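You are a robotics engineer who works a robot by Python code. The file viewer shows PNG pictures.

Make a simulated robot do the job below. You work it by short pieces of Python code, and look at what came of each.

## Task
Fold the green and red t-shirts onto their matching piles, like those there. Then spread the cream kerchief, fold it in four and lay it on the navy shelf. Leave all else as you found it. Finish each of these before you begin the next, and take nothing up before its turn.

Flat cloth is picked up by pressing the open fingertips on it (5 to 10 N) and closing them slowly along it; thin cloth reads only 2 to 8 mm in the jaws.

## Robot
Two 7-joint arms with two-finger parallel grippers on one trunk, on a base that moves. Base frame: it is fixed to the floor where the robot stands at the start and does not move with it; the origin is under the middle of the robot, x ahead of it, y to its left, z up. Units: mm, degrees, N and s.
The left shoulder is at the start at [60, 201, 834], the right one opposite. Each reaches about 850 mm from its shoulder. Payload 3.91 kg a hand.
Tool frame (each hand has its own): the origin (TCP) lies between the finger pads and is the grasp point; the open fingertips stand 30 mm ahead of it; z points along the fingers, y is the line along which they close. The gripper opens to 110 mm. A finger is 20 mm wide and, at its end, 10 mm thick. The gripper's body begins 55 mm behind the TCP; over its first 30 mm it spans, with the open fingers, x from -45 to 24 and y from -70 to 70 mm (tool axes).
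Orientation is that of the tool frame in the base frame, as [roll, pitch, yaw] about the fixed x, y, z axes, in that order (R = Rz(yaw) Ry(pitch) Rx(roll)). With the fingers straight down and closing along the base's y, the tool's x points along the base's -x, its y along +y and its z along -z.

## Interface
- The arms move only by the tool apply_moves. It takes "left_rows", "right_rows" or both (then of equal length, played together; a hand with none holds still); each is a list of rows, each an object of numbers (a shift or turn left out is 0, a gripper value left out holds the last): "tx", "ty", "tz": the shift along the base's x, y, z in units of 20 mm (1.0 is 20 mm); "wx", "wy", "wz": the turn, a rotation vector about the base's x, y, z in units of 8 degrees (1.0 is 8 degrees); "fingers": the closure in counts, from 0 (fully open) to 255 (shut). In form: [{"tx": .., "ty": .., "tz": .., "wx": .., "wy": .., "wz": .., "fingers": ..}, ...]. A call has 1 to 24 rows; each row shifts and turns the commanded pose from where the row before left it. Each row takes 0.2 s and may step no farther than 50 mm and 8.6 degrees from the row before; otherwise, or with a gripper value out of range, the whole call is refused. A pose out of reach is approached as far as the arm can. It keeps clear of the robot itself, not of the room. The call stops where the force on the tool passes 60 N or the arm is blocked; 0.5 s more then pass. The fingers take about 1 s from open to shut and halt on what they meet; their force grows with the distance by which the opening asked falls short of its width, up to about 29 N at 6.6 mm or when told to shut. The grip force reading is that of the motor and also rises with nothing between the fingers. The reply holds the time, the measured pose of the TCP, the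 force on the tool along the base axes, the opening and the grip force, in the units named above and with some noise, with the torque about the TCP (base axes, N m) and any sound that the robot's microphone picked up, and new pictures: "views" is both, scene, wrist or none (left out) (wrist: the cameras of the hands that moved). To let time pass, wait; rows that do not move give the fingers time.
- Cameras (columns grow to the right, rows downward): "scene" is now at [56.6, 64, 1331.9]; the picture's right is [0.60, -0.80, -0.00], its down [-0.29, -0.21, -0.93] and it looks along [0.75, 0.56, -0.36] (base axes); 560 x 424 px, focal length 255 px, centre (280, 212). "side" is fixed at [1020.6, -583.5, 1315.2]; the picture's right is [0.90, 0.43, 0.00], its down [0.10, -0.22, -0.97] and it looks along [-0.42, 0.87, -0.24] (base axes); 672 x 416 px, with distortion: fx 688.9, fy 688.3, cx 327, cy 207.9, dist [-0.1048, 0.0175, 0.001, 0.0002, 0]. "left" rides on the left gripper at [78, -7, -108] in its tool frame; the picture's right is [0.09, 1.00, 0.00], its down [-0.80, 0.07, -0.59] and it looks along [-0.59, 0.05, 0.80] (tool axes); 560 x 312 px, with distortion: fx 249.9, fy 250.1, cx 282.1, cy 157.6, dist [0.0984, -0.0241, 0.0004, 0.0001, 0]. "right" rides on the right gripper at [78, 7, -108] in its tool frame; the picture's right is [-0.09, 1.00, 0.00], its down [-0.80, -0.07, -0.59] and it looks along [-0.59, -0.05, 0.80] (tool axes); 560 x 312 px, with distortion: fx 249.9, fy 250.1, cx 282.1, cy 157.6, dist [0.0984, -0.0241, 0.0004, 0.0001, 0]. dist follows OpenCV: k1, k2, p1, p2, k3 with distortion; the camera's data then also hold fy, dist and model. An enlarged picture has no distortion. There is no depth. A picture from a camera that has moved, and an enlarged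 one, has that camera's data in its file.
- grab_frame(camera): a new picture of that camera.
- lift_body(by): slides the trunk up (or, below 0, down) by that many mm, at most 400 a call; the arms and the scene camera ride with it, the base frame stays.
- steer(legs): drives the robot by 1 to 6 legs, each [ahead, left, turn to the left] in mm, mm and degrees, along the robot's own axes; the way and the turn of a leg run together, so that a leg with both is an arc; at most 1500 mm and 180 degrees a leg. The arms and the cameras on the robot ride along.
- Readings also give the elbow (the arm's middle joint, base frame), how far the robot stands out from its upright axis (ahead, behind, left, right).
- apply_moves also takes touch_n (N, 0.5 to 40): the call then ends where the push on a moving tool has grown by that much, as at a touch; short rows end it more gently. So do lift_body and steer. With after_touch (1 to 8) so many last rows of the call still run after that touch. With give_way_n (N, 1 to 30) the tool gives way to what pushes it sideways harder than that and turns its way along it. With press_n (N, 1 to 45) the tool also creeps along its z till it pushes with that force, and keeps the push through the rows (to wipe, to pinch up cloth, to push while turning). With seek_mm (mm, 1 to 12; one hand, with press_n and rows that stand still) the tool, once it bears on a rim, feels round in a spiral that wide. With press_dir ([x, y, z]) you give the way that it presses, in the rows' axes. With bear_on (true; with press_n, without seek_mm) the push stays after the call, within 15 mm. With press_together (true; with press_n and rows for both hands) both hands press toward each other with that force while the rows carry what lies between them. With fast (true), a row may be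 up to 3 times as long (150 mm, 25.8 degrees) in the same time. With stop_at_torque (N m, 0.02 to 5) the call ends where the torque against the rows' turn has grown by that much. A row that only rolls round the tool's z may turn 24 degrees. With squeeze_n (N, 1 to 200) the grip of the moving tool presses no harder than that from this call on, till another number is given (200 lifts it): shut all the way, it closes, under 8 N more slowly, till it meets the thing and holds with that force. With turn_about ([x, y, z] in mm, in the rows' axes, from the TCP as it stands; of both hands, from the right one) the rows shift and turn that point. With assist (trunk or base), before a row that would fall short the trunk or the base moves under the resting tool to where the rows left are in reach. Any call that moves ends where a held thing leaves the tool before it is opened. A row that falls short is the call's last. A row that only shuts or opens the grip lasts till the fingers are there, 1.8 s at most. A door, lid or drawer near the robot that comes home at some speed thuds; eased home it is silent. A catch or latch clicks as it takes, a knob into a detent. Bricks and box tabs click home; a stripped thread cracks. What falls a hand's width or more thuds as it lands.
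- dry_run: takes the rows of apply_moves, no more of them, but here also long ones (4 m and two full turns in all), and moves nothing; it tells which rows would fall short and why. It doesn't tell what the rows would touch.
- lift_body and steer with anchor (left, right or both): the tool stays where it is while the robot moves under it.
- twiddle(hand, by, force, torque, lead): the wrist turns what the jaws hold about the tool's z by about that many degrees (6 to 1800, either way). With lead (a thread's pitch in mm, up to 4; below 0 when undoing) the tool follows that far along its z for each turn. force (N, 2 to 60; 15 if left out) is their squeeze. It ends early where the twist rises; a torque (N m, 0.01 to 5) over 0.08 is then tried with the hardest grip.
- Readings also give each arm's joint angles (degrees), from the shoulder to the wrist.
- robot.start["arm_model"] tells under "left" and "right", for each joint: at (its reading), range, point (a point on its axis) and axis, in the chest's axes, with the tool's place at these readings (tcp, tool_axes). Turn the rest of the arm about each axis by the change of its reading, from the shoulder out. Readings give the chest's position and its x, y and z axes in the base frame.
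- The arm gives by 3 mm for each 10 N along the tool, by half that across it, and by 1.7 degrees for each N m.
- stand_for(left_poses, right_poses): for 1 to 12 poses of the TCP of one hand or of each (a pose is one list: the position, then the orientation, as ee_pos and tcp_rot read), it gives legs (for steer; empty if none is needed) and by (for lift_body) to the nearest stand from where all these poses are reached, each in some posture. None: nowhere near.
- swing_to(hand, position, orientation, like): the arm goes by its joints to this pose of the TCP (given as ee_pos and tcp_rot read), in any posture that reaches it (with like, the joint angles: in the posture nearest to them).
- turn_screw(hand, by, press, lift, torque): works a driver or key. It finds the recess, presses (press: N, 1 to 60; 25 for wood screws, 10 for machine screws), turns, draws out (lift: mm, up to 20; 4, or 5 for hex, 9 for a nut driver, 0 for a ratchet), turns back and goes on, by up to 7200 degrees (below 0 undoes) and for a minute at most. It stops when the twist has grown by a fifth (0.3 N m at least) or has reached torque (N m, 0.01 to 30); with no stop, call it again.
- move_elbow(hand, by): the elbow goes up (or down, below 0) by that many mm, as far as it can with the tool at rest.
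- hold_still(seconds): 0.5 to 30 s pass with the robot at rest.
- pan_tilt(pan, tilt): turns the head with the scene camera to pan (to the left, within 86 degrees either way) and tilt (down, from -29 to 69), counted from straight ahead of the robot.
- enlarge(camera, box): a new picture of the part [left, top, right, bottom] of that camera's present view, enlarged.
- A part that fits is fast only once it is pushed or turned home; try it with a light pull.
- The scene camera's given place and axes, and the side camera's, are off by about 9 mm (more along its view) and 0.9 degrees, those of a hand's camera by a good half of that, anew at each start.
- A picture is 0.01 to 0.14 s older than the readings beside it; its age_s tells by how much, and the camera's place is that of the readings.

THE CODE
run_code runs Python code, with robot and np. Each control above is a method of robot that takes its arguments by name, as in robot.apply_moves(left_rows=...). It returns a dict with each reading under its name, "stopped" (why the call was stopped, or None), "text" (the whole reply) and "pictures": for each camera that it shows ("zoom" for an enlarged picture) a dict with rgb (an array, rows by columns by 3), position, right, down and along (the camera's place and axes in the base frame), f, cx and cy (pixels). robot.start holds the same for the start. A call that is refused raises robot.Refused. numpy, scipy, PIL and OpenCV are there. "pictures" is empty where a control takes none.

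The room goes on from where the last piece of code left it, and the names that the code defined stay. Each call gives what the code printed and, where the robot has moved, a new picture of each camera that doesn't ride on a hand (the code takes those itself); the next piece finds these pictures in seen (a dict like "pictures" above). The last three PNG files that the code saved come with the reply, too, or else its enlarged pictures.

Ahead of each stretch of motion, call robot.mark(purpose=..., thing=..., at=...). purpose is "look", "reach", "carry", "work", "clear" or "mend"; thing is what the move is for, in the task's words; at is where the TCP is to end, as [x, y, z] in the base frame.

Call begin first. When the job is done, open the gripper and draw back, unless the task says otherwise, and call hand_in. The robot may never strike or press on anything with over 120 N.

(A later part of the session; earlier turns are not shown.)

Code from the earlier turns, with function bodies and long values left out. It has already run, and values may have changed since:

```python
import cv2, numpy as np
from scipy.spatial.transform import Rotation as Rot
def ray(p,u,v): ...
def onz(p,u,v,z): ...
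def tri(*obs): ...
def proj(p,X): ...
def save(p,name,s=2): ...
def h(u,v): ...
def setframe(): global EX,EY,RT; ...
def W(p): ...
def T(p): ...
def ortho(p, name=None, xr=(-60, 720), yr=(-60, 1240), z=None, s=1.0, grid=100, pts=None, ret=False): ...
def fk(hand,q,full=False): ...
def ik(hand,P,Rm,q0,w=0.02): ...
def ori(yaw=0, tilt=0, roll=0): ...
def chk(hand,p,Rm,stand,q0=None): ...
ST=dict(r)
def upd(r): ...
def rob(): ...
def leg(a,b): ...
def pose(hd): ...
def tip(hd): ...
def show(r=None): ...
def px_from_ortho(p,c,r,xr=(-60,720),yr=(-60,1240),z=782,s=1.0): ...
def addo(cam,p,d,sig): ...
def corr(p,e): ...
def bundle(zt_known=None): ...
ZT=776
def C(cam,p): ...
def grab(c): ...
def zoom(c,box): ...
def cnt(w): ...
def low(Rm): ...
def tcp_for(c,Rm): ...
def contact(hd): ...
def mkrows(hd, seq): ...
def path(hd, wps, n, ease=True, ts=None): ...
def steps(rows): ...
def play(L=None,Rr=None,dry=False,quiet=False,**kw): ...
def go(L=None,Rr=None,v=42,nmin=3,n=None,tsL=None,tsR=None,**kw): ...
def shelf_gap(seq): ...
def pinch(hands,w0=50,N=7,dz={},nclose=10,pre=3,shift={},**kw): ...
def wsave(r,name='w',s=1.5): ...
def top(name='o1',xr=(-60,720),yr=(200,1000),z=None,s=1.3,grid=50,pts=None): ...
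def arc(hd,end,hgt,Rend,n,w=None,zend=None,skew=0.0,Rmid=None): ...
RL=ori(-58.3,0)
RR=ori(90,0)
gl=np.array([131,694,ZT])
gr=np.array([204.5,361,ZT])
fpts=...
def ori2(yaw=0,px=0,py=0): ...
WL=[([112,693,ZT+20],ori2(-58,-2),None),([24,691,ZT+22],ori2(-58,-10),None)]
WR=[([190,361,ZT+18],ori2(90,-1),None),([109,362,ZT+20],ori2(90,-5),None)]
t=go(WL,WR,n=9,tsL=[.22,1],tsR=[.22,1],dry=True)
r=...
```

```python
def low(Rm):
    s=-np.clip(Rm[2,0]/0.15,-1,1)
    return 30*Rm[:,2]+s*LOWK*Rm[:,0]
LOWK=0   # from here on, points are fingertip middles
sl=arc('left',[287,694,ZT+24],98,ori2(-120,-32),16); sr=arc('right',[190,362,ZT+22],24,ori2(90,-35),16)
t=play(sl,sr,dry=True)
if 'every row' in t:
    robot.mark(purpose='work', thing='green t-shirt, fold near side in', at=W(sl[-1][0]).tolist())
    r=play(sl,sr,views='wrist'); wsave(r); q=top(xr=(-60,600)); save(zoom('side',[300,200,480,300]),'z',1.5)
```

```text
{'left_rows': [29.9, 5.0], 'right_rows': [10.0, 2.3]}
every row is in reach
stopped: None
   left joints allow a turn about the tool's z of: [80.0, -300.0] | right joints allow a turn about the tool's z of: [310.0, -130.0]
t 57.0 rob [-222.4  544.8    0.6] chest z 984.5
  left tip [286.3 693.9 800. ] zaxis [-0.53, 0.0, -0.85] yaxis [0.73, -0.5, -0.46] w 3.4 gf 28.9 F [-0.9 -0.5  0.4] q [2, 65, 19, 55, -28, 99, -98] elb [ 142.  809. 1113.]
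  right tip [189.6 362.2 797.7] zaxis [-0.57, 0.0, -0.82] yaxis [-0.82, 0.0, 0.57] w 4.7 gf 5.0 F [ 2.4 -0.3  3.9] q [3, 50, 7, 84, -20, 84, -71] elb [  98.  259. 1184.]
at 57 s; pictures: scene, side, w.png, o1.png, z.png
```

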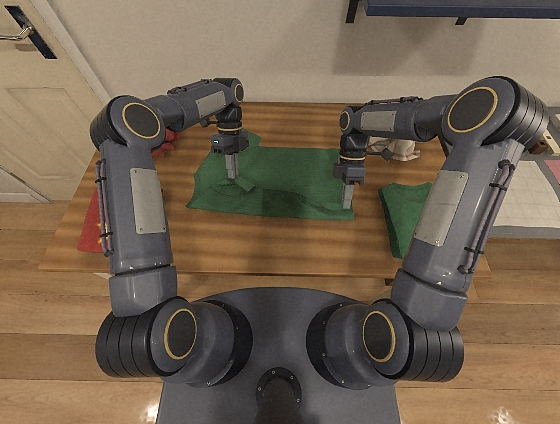

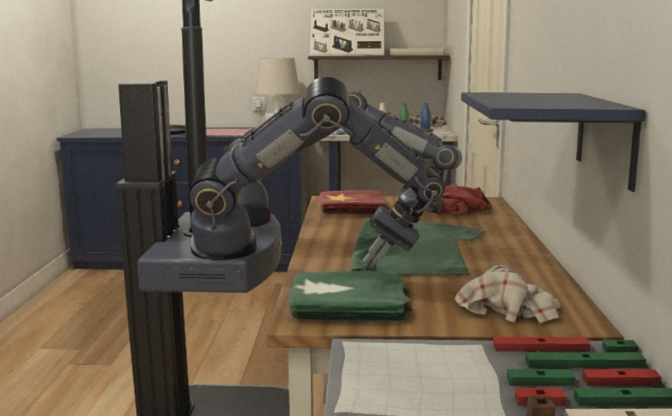

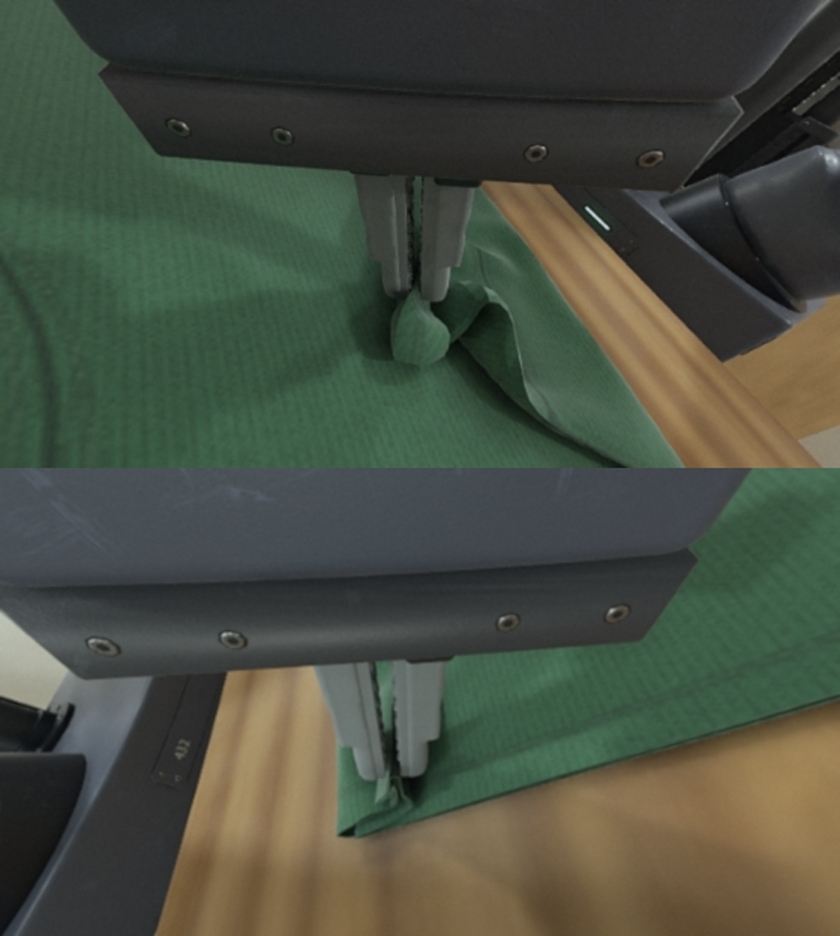

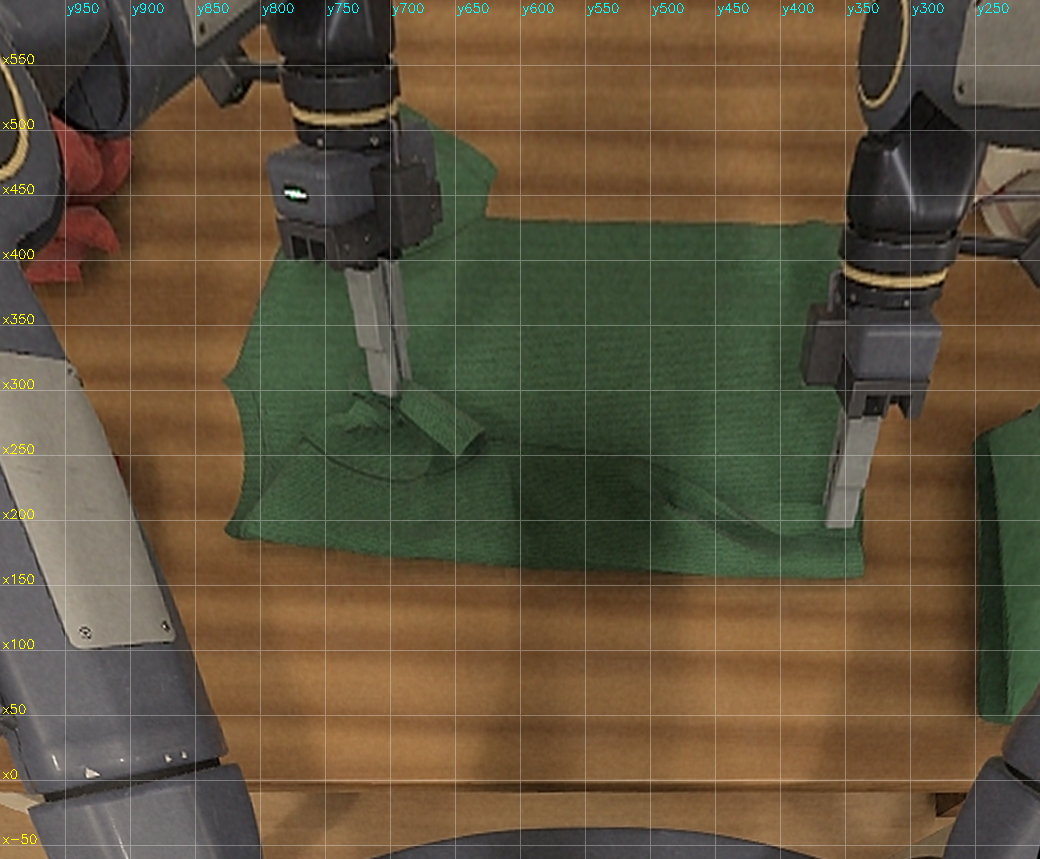

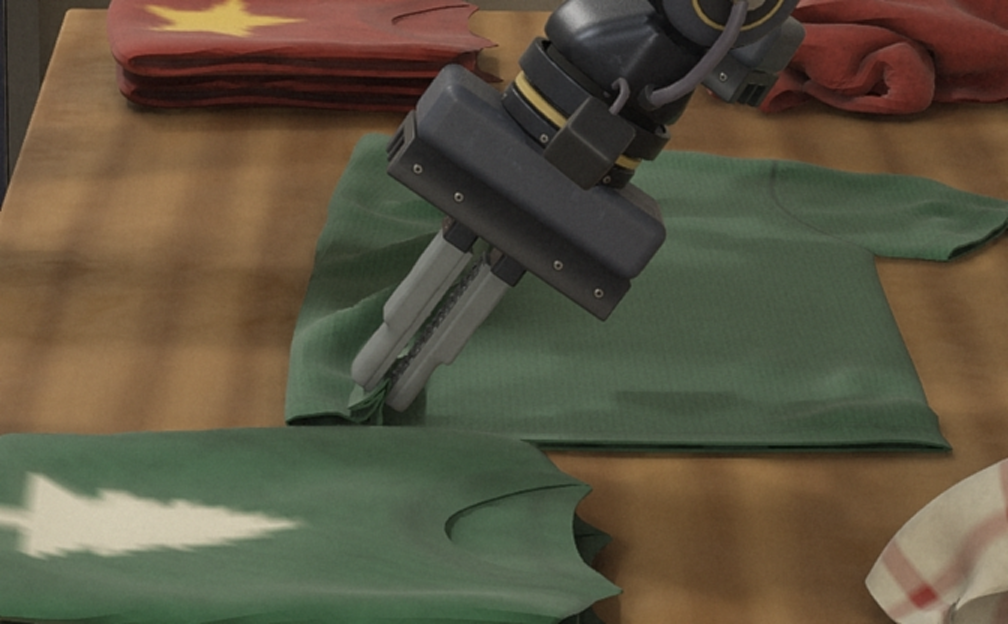

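```python
WL=[([235,702,ZT+85],ori2(-108,-26),None),([160,714,ZT+112],ori2(-95,-20),None),([232,712,ZT+75],ori2(-102,-28),None),([270,709,ZT+26],ori2(-108,-35),None)]
robot.mark(purpose='work', thing='green t-shirt, set the shoulder fold on its line', at=W([285,709,ZT+50]).tolist())
r=go(WL,None,n=14,views='wrist'); wsave(r); q=top(xr=(-60,600))
```

```text
stopped: None
   left joints allow a turn about the tool's z of: [100.0, -300.0]
t 60.5 rob [-222.4  544.8    0.6] chest z 984.6
  left tip [270.4 709.  801.7] zaxis [-0.57, 0.0, -0.82] yaxis [0.78, -0.31, -0.54] w 3.4 gf 28.5 F [-1.3 -0.6  0.6] q [3, 63, 16, 58, -26, 99, -88] elb [ 137.  816. 1122.]
  right tip [189.5 362.2 797.7] zaxis [-0.57, 0.0, -0.82] yaxis [-0.82, 0.0, 0.57] w 4.7 gf 5.5 F [ 1.9 -0.2  3.6] q [3, 50, 7, 84, -20, 84, -71] elb [  98.  259. 1184.]
at 61 s; pictures: scene, side, w.png, o1.png
```

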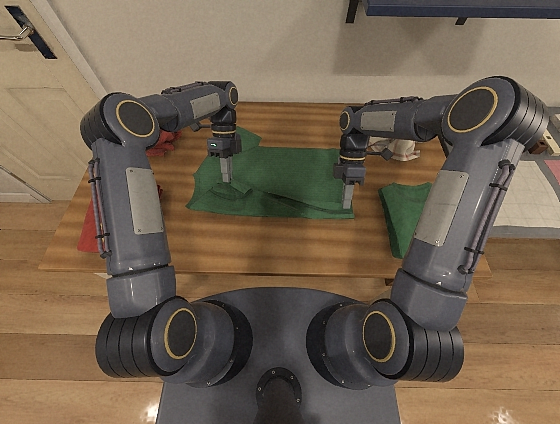

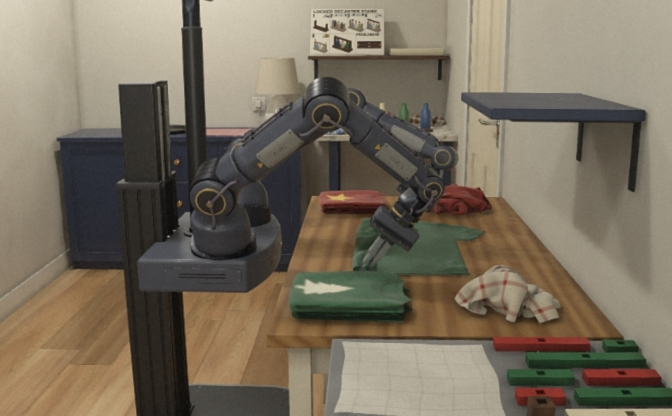

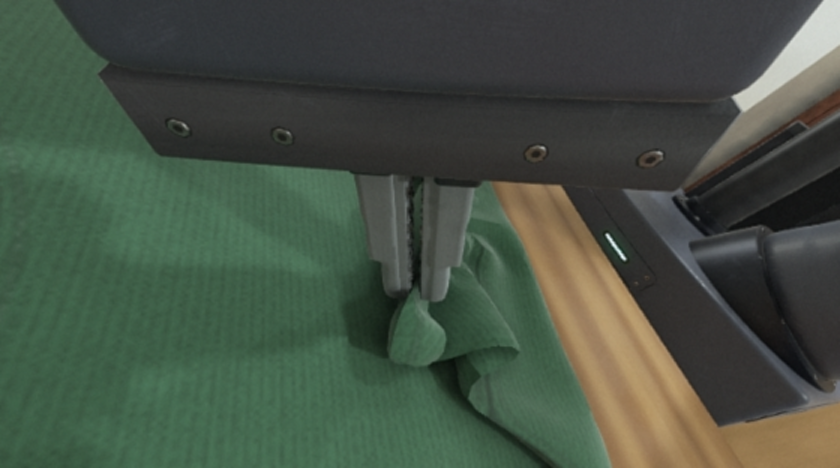

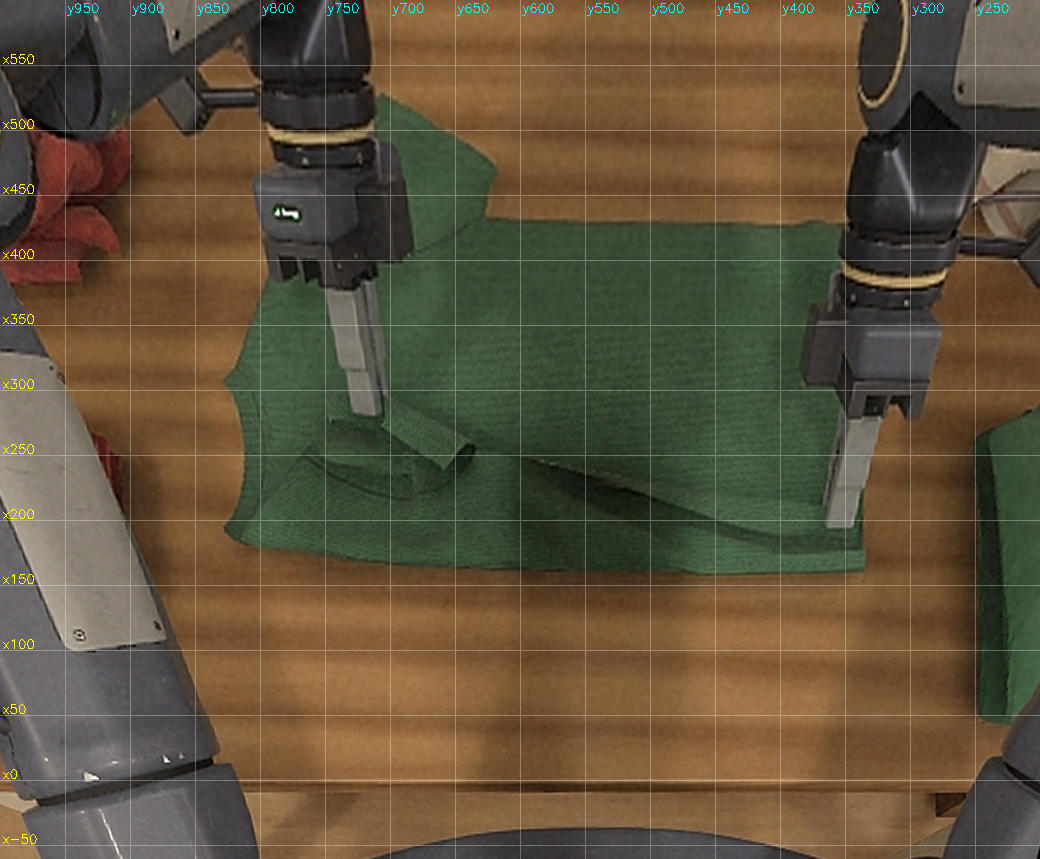

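```python
def rel(hd,d,w=32,sweep=45,up=45,dz=3):
    p,R=pose(hd); d=np.array([d[0],d[1],0.]); d/=np.linalg.norm(d); z=np.array([0,0,1.])
    seq=[(p+z*dz*.5,R,w*.5),(p+z*dz+d*2,R,w),(p+z*dz+d*5,R,w),(p+z*dz+d*10,R,w)]
    for k in(1,2,3): seq.append((p+z*dz+d*(10+(sweep-10)*k/3),R,w))
    for k in(1,2,3): seq.append((p+z*(dz+up*k/3)+d*(sweep+12*k),R,w))
    return seq
robot.mark(purpose='clear', thing='green t-shirt', at=W([350,700,ZT+100]).tolist())
r=play(rel('left',(1,-.25)),rel('right',(1,0)),views='wrist'); wsave(r); q=top(xr=(-60,600)); save(zoom('side',[300,200,480,300]),'z',1.5)
```

```text
stopped: None
   left hand out of reach, approached as far as the arm can: row 9 (row 9: joint 6 at its end (1 is at the shoulder); short by 6.0 mm and 0.0 degrees) | left joints allow a turn about the tool's z of: [70.0, -280.0] | right joints allow a turn about the tool's z of: [290.0, -110.0]
t 63.4 rob [-222.4  544.8    0.6] chest z 983.6
  left tip [333.6 693.  830.4] zaxis [-0.57, 0.0, -0.82] yaxis [0.78, -0.31, -0.54] w 32.5 gf 0.0 F [-0.9 -0.4  0.4] q [-8, 76, -6, 27, -10, 114, -99] elb [ 161.  738. 1078.]
  right tip [259.1 362.1 830.7] zaxis [-0.57, 0.0, -0.82] yaxis [-0.82, 0.0, 0.57] w 31.7 gf 0.1 F [ 1.9 -0.1  3.4] q [1, 57, 8, 63, -19, 98, -74] elb [ 121.  278. 1157.]
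at 63 s; pictures: scene, side, w.png, o1.png, z.png
```

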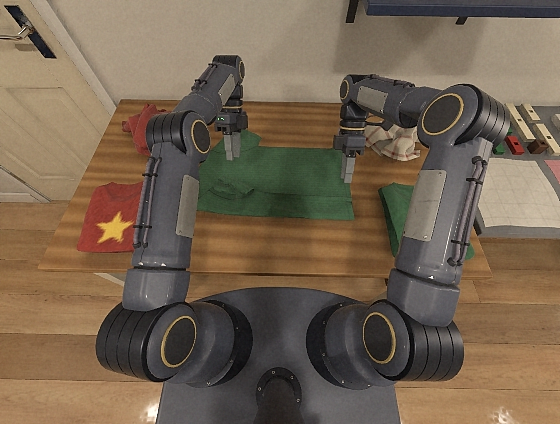

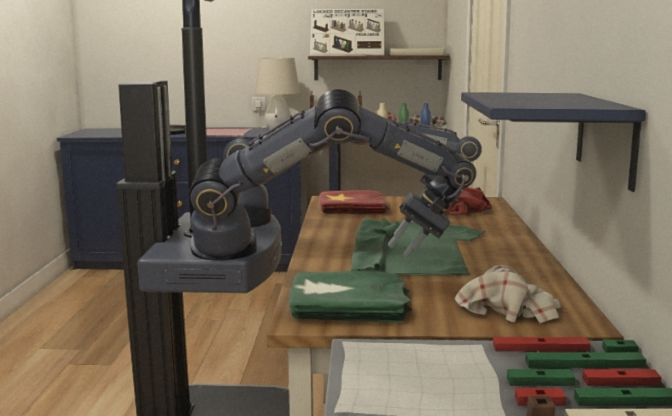

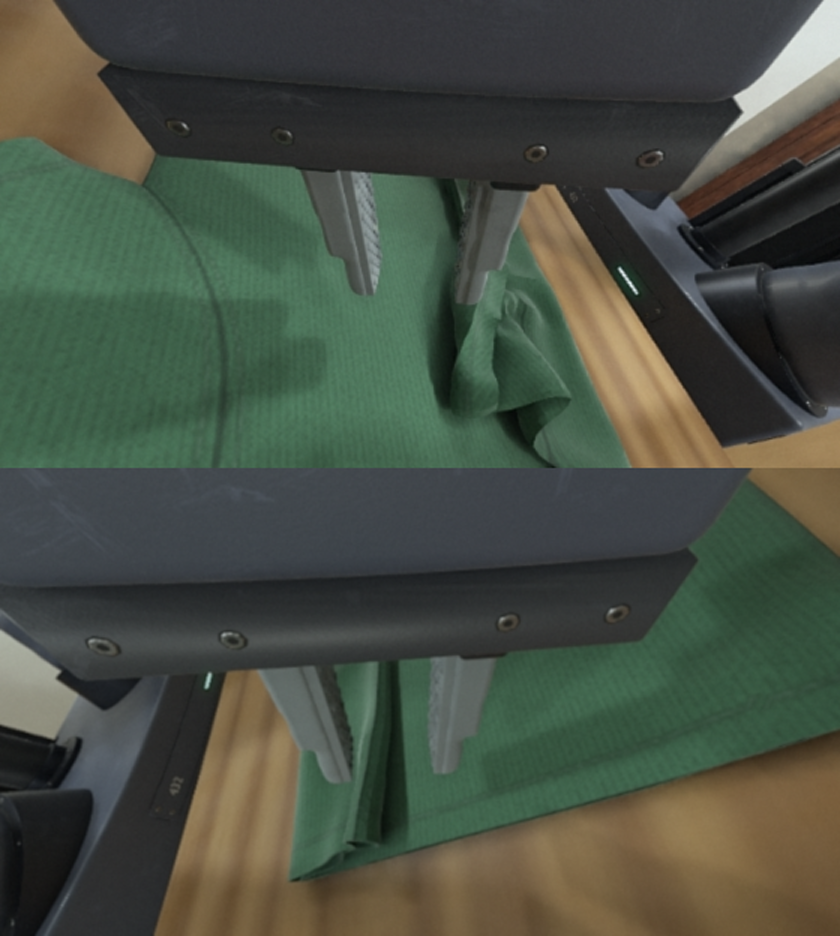

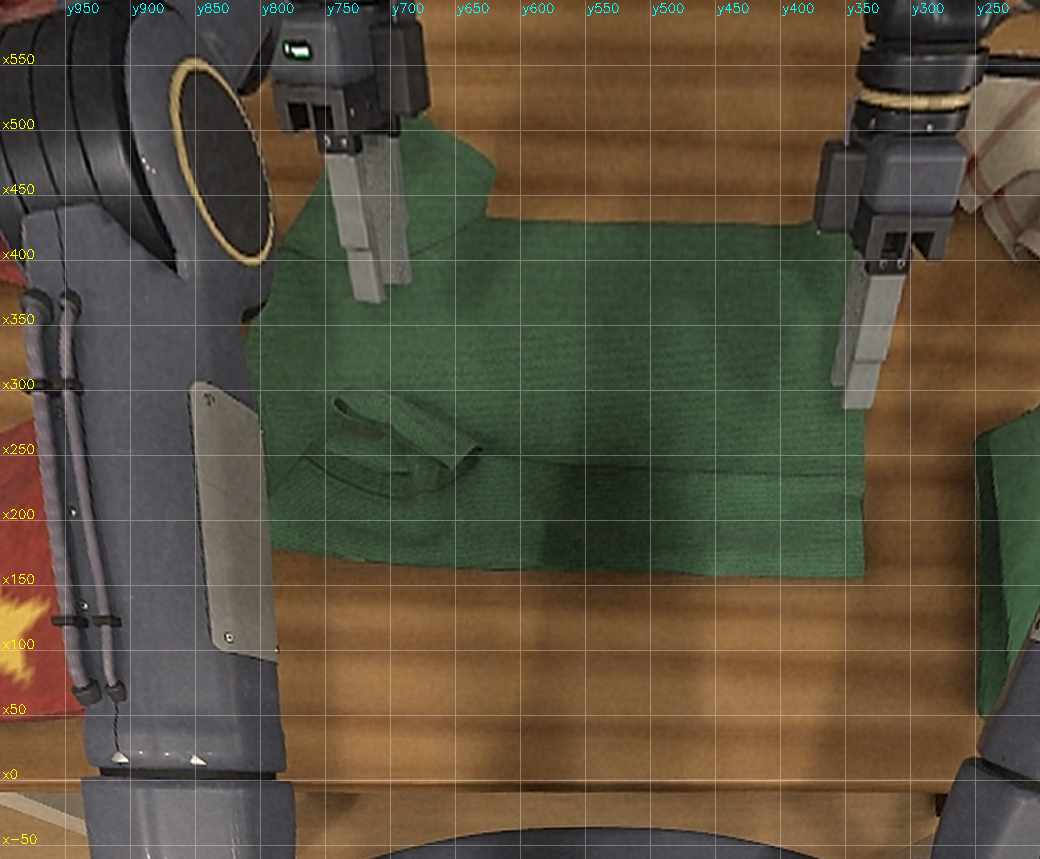

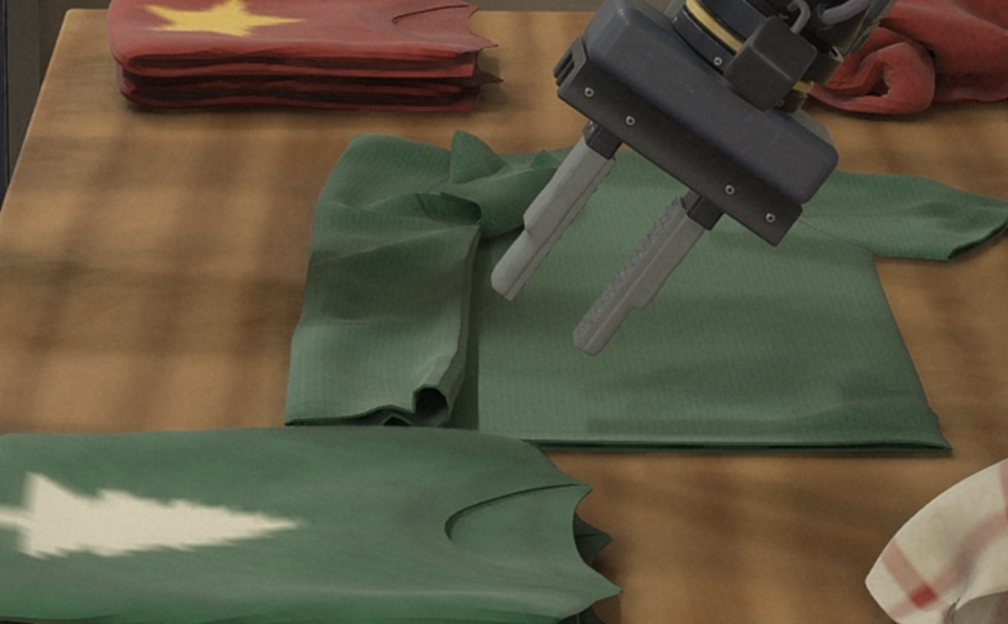

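```python
WL=[([265,705,ZT+70],ori2(-62,-12),50),([208,714,ZT+45],ori2(-25,0),50),([208,713,ZT+15],ori2(-25,0),50)]
WR=[([330,358,ZT+62],ori2(90,-12),34),([404,356,ZT+30],ori2(90,0),34)]
robot.mark(purpose='work', thing='green t-shirt, smooth the near sleeve', at=W([330,685,ZT+60]).tolist())
print(shelf_gap(path('right',WR,16)))
r=go(WL,WR,quiet=True)
WL=[([260,701,ZT+14],ori2(-25,0),50),([312,688,ZT+14],ori2(-25,0),50),([350,685,ZT+55],ori2(-35,0),50)]
r=go(WL,None,n=10,views='wrist'); wsave(r); q=top(xr=(-60,600)); save(zoom('side',[300,200,480,300]),'z',1.5)
```

```text
42
stopped: None
   left joints allow a turn about the tool's z of: [170.0, -230.0]
t 70.1 rob [-222.4  544.8    0.6] chest z 984.0
  left tip [350.2 685.1 831.7] zaxis [0.0, 0.0, -1.0] yaxis [0.58, 0.82, 0.0] w 50.4 gf 0.0 F [-0.3 -0.1 -0.2] q [-22, 50, -21, 73, -5, 61, -25] elb [  78.  731. 1220.]
  right tip [403.6 356.1 805.6] zaxis [-0.0, -0.0, -1.0] yaxis [-1.0, -0.0, 0.0] w 34.8 gf 0.0 F [ 0.1 -0.1  0.2] q [0, 57, 7, 59, -28, 68, -75] elb [ 122.  280. 1158.]
at 70 s; pictures: scene, side, w.png, o1.png, z.png
```

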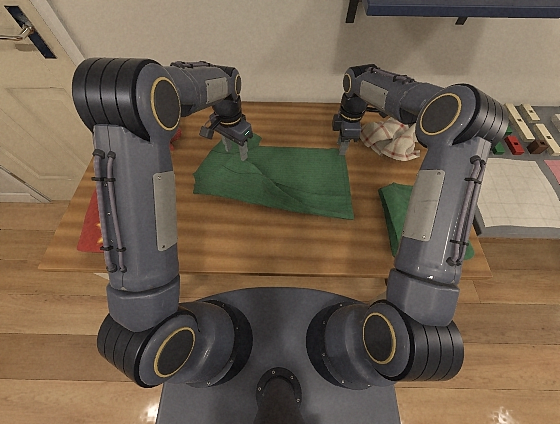

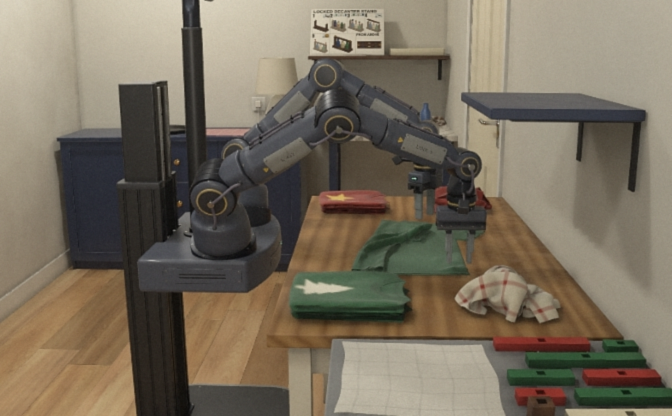

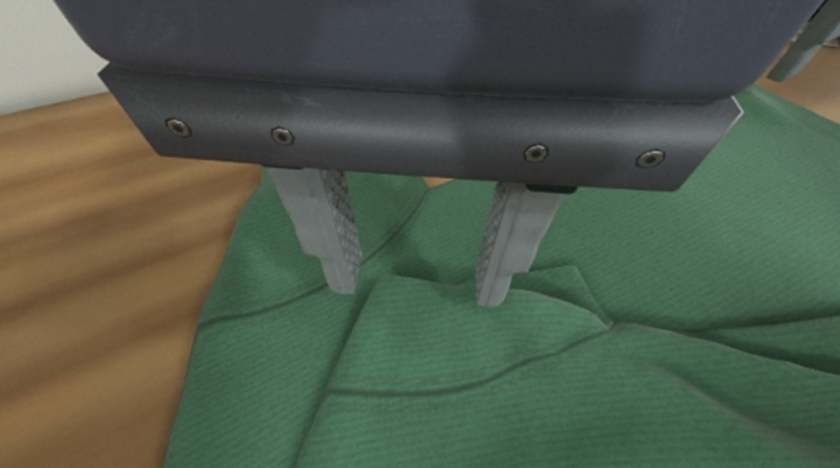

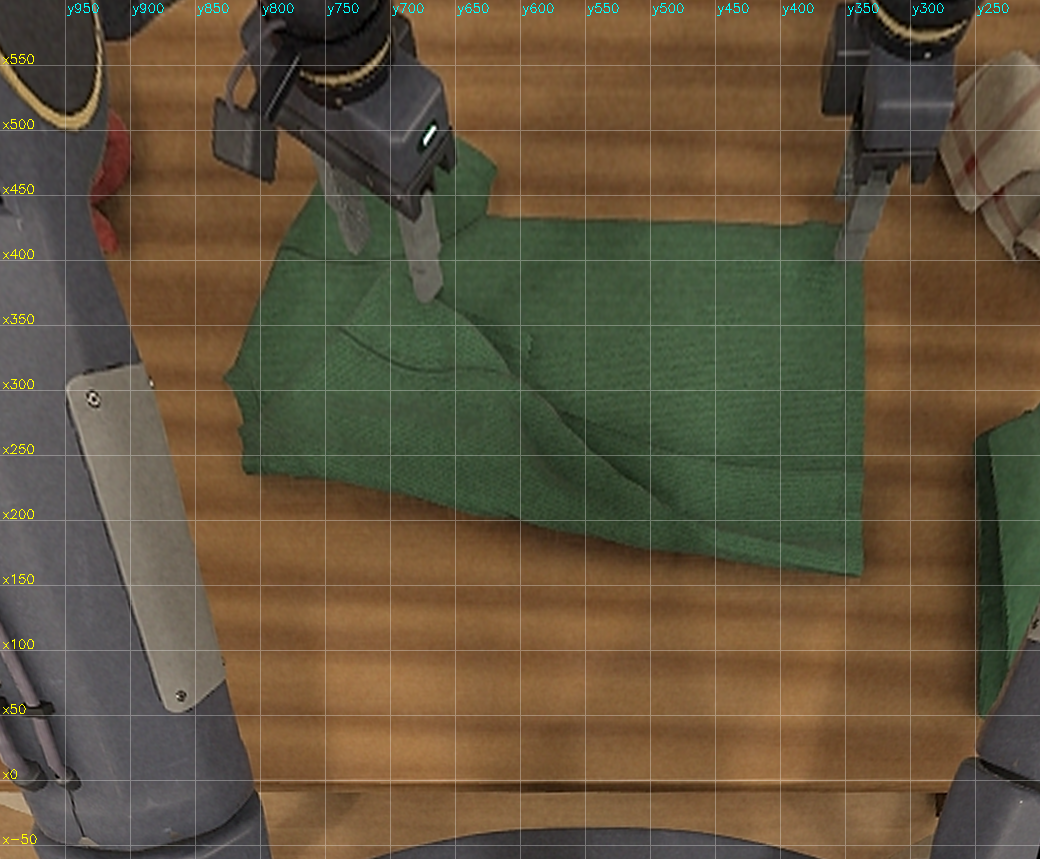

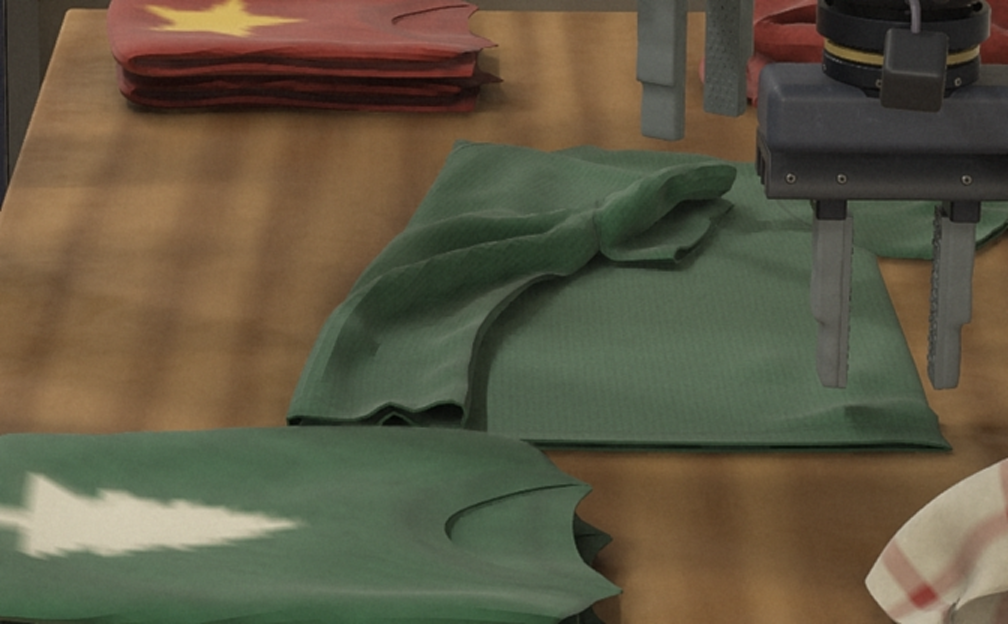

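```python
robot.mark(purpose='mend', thing='green t-shirt, roll the near fold back to its line', at=W([190,710,ZT+44]).tolist())
WL=[([318,685,ZT+40],ori2(-12,0),60),([313,685,ZT+14],ori2(-8,0),60),([255,697,ZT+14],ori2(-1,0),60)]
r=go(WL,None,n=13,tsL=[.25,.5,1],views='wrist'); wsave(r); q=top(xr=(-60,600)); save(zoom('side',[300,200,480,300]),'z',1.5)
```

```text
stopped: None
   left joints allow a turn about the tool's z of: [220.0, -210.0]
t 73.2 rob [-222.4  544.8    0.6] chest z 984.0
  left tip [255.5 696.9 790.3] zaxis [0.01, 0.0, -1.0] yaxis [0.01, 1.0, 0.0] w 59.5 gf 0.0 F [ 0.   0.  -0.2] q [-31, 44, -32, 99, 2, 43, 4] elb [  38.  715. 1253.]
  right tip [403.6 355.9 805.6] zaxis [-0.0, -0.0, -1.0] yaxis [-1.0, -0.0, 0.0] w 34.8 gf 0.0 F [ 0.2 -0.3  0.1] q [0, 57, 7, 59, -28, 68, -75] elb [ 122.  280. 1157.]
at 73 s; pictures: scene, side, w.png, o1.png, z.png
```

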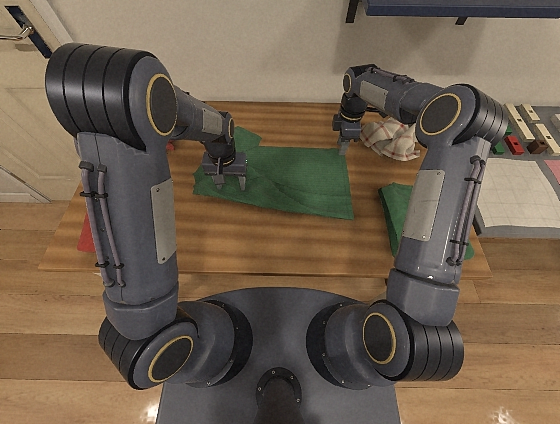

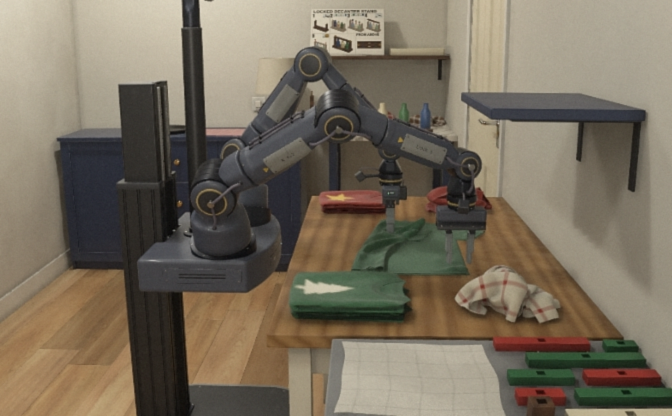

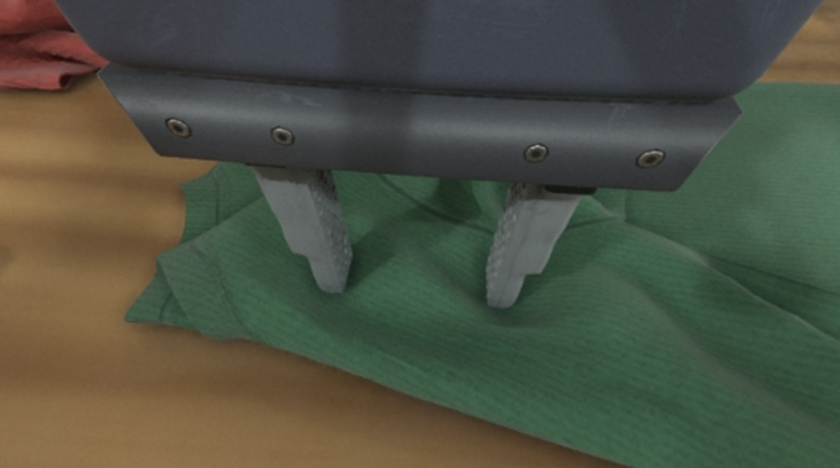

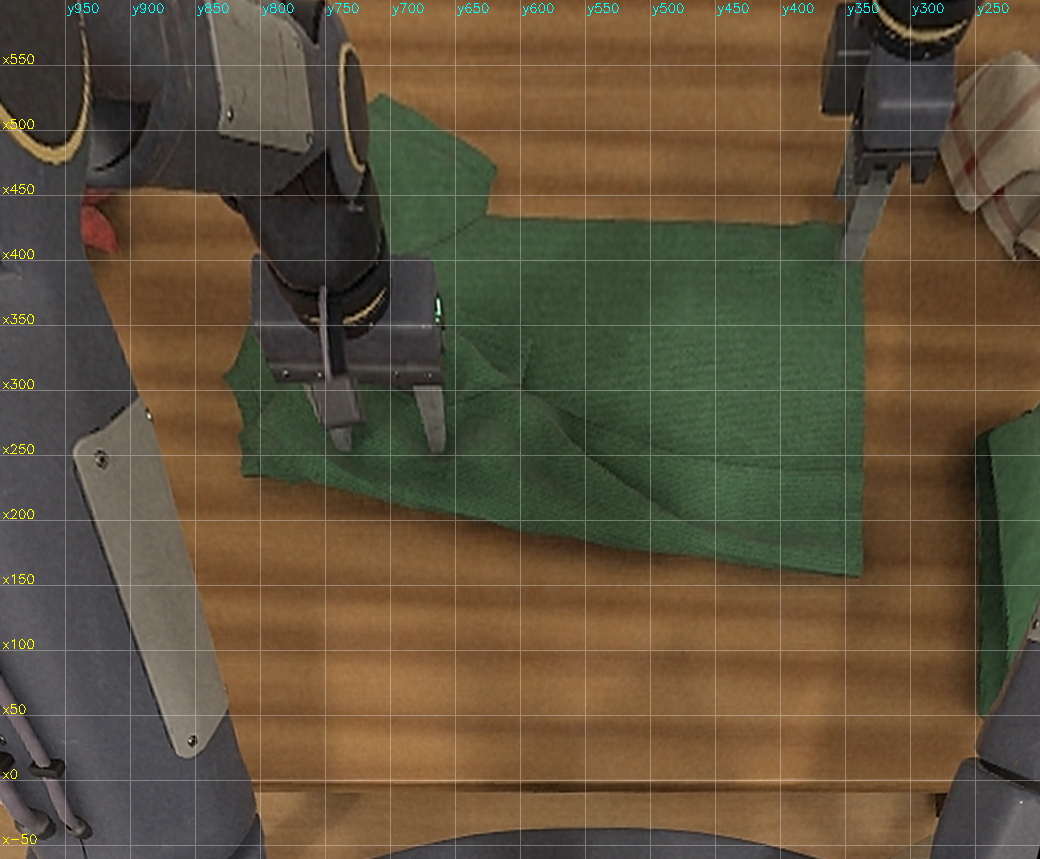

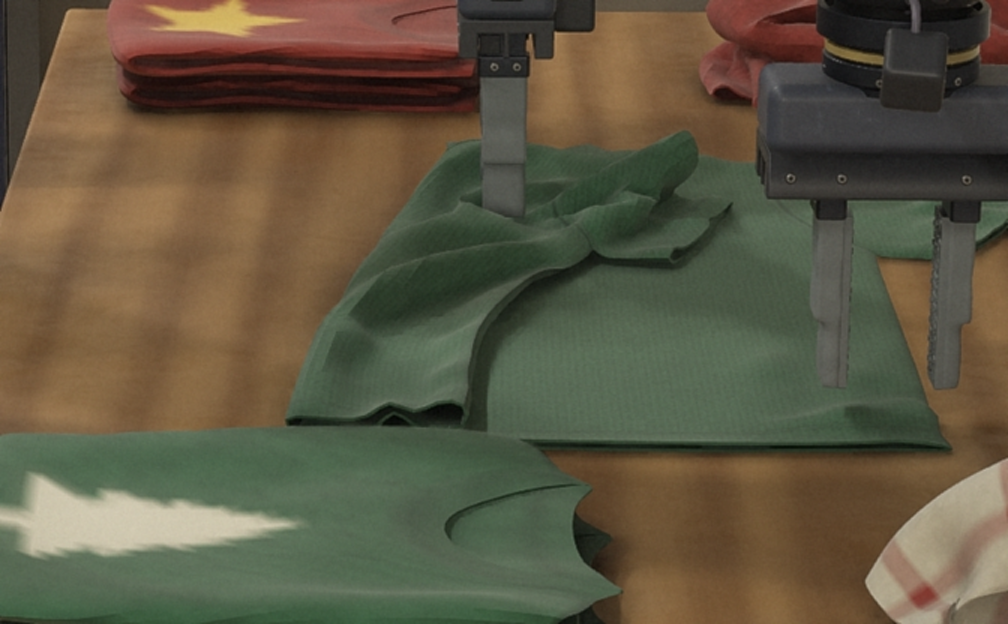

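```python
robot.mark(purpose='mend', thing='green t-shirt, take the near cuff again', at=W([345,640,ZT+100]).tolist())
WL=[([262,695,ZT+55],ori2(-15,0),34),([352,650,ZT+72],ori2(-100,-5),34)]
print(shelf_gap(path('left',WL,14)))
r=go(WL,None,views='wrist'); wsave(r,s=2); q=top(xr=(120,560),yr=(480,880),s=2.2,z=ZT+10,grid=25); 
ZS=zoom('side',[370,205,450,255]); save(ZS,'z',1.5); PL=C('left',r['pictures']['left'])
```

```text
216
stopped: None
   left joints allow a turn about the tool's z of: [100.0, -290.0]
t 76.6 rob [-222.4  544.8    0.6] chest z 984.4
  left tip [351.8 650.  847.6] zaxis [-0.09, 0.01, -1.0] yaxis [0.98, -0.17, -0.09] w 34.6 gf 0.1 F [-0.3 -0.2 -0.2] q [-17, 54, -6, 64, -14, 73, -81] elb [  96.  744. 1200.]
  right tip [403.7 355.8 805.5] zaxis [-0.0, -0.0, -1.0] yaxis [-1.0, -0.0, 0.0] w 34.8 gf 0.0 F [0.1 0.1 0. ] q [0, 57, 7, 59, -28, 68, -75] elb [ 122.  280. 1158.]
at 77 s; pictures: scene, side, w.png, o1.png, z.png
```

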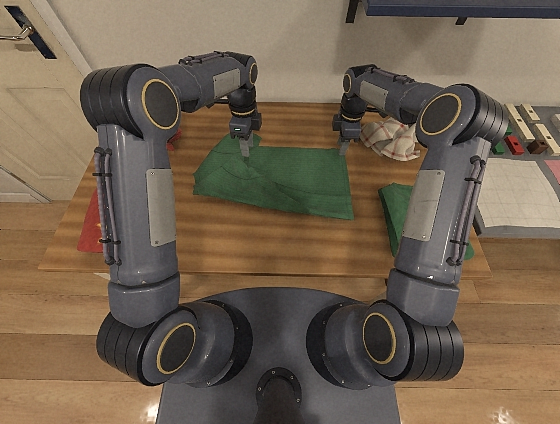

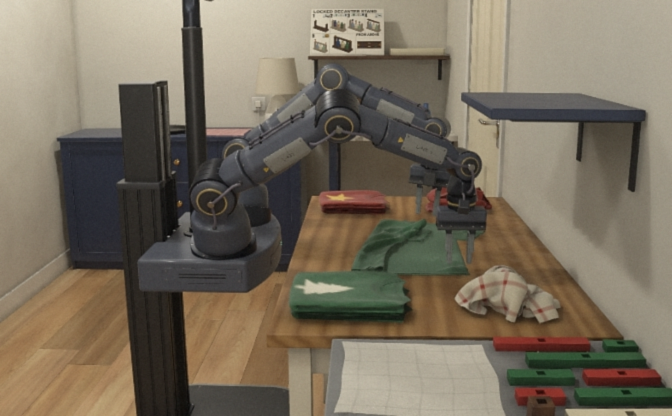

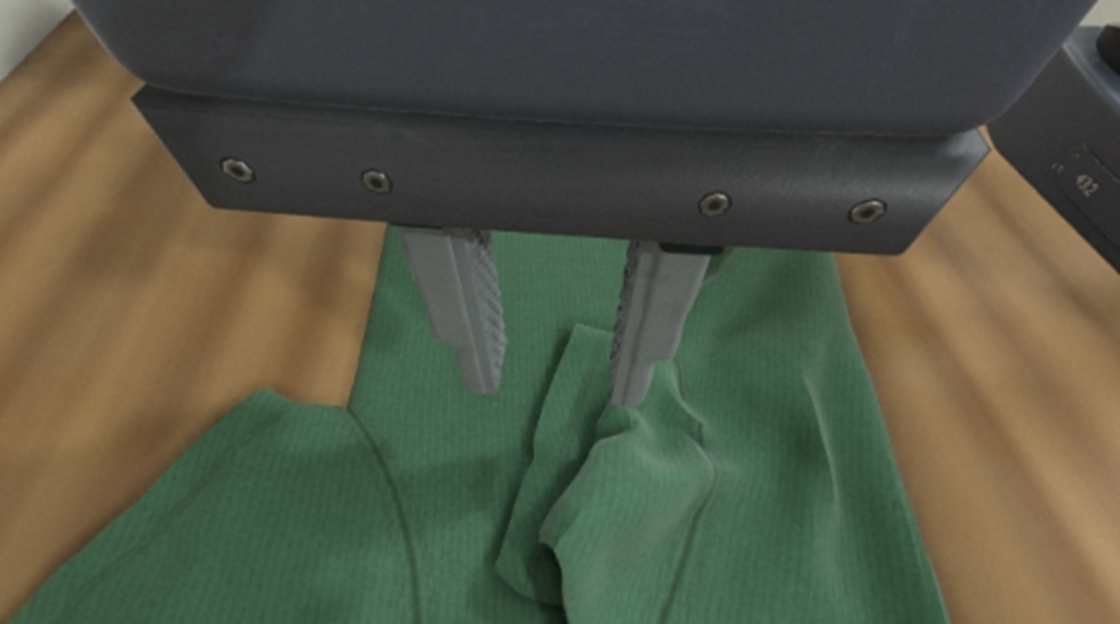

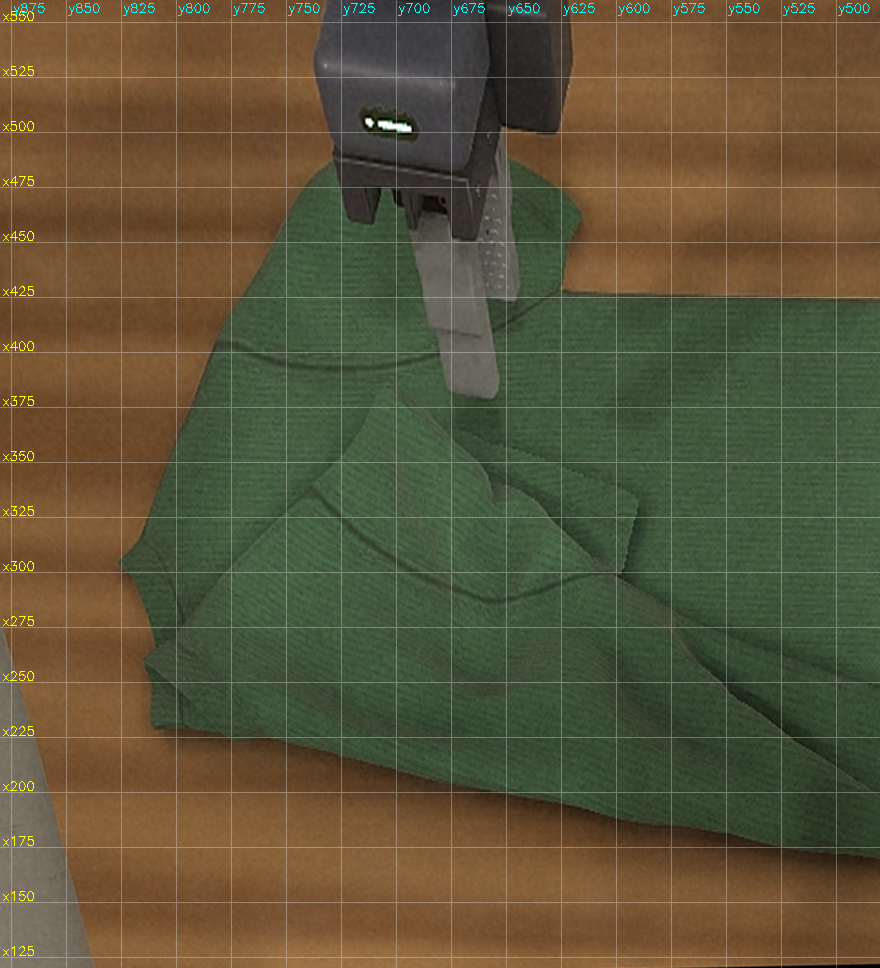

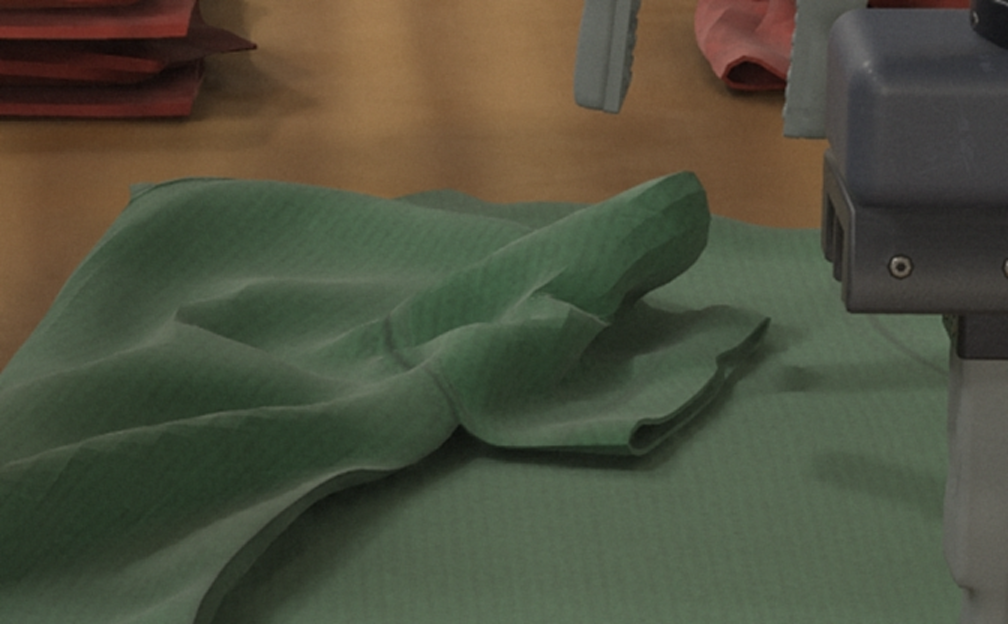

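```python
def fl(u,v,s=2): return (559-((u+.5)/s-.5), 311-((v+.5)/s-.5))
def us(u,v,s=1.5): return ((u+.5)/s-.5,(v+.5)/s-.5)
for a,b in [((576,324),(640,422)),((496,570),(770,318)),((348,407),None)]:
    if b: X,e=tri((PL,*fl(*a)),(ZS,*us(*b))); print(T(X),e)
    print('  onz',T(onz(PL,*fl(*a),788)))
n=np.array([0.93,-0.37,0]); E=np.array([359,657,ZT]); RL=ori2(-112,0)
WL=[(E+14*n+[0,0,45],RL,32),(E+10*n+[0,0,24],RL,32),(E-9*n+[0,0,18],RL,32)]
r=go(WL,None,n=7,views='wrist'); wsave(r,s=2)
PL=C('left',r['pictures']['left']); ortho(PL,'o1',xr=(280,430),yr=(570,740),z=ZT+11,s=4,grid=20,pts=fpts('left'))
```

```text
[333.7 591.2 791.6] [2.5, 2.5]
  onz [330.4 588.8 788. ]
[371.9 692.1 786.4] [1.8, 1.8]
  onz [370.1 692.6 788. ]
  onz [429.9 628.5 788. ]
stopped: None
   left joints allow a turn about the tool's z of: [100.0, -310.0]
t 78.4 rob [-222.4  544.8    0.6] chest z 984.4
  left tip [350.1 660.1 793.7] zaxis [0.0, -0.0, -1.0] yaxis [0.93, -0.37, 0.0] w 31.5 gf 0.1 F [ 0.1 -0.  -0.2] q [-14, 54, -4, 74, -19, 58, -91] elb [ 100.  756. 1195.]
  right tip [403.6 356.  805.8] zaxis [-0.0, -0.0, -1.0] yaxis [-1.0, -0.0, 0.0] w 34.8 gf 0.0 F [ 0.1 -0.1  0.2] q [0, 57, 7, 59, -28, 68, -75] elb [ 122.  280. 1158.]
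at 78 s; pictures: scene, side, w.png, o1.png
```

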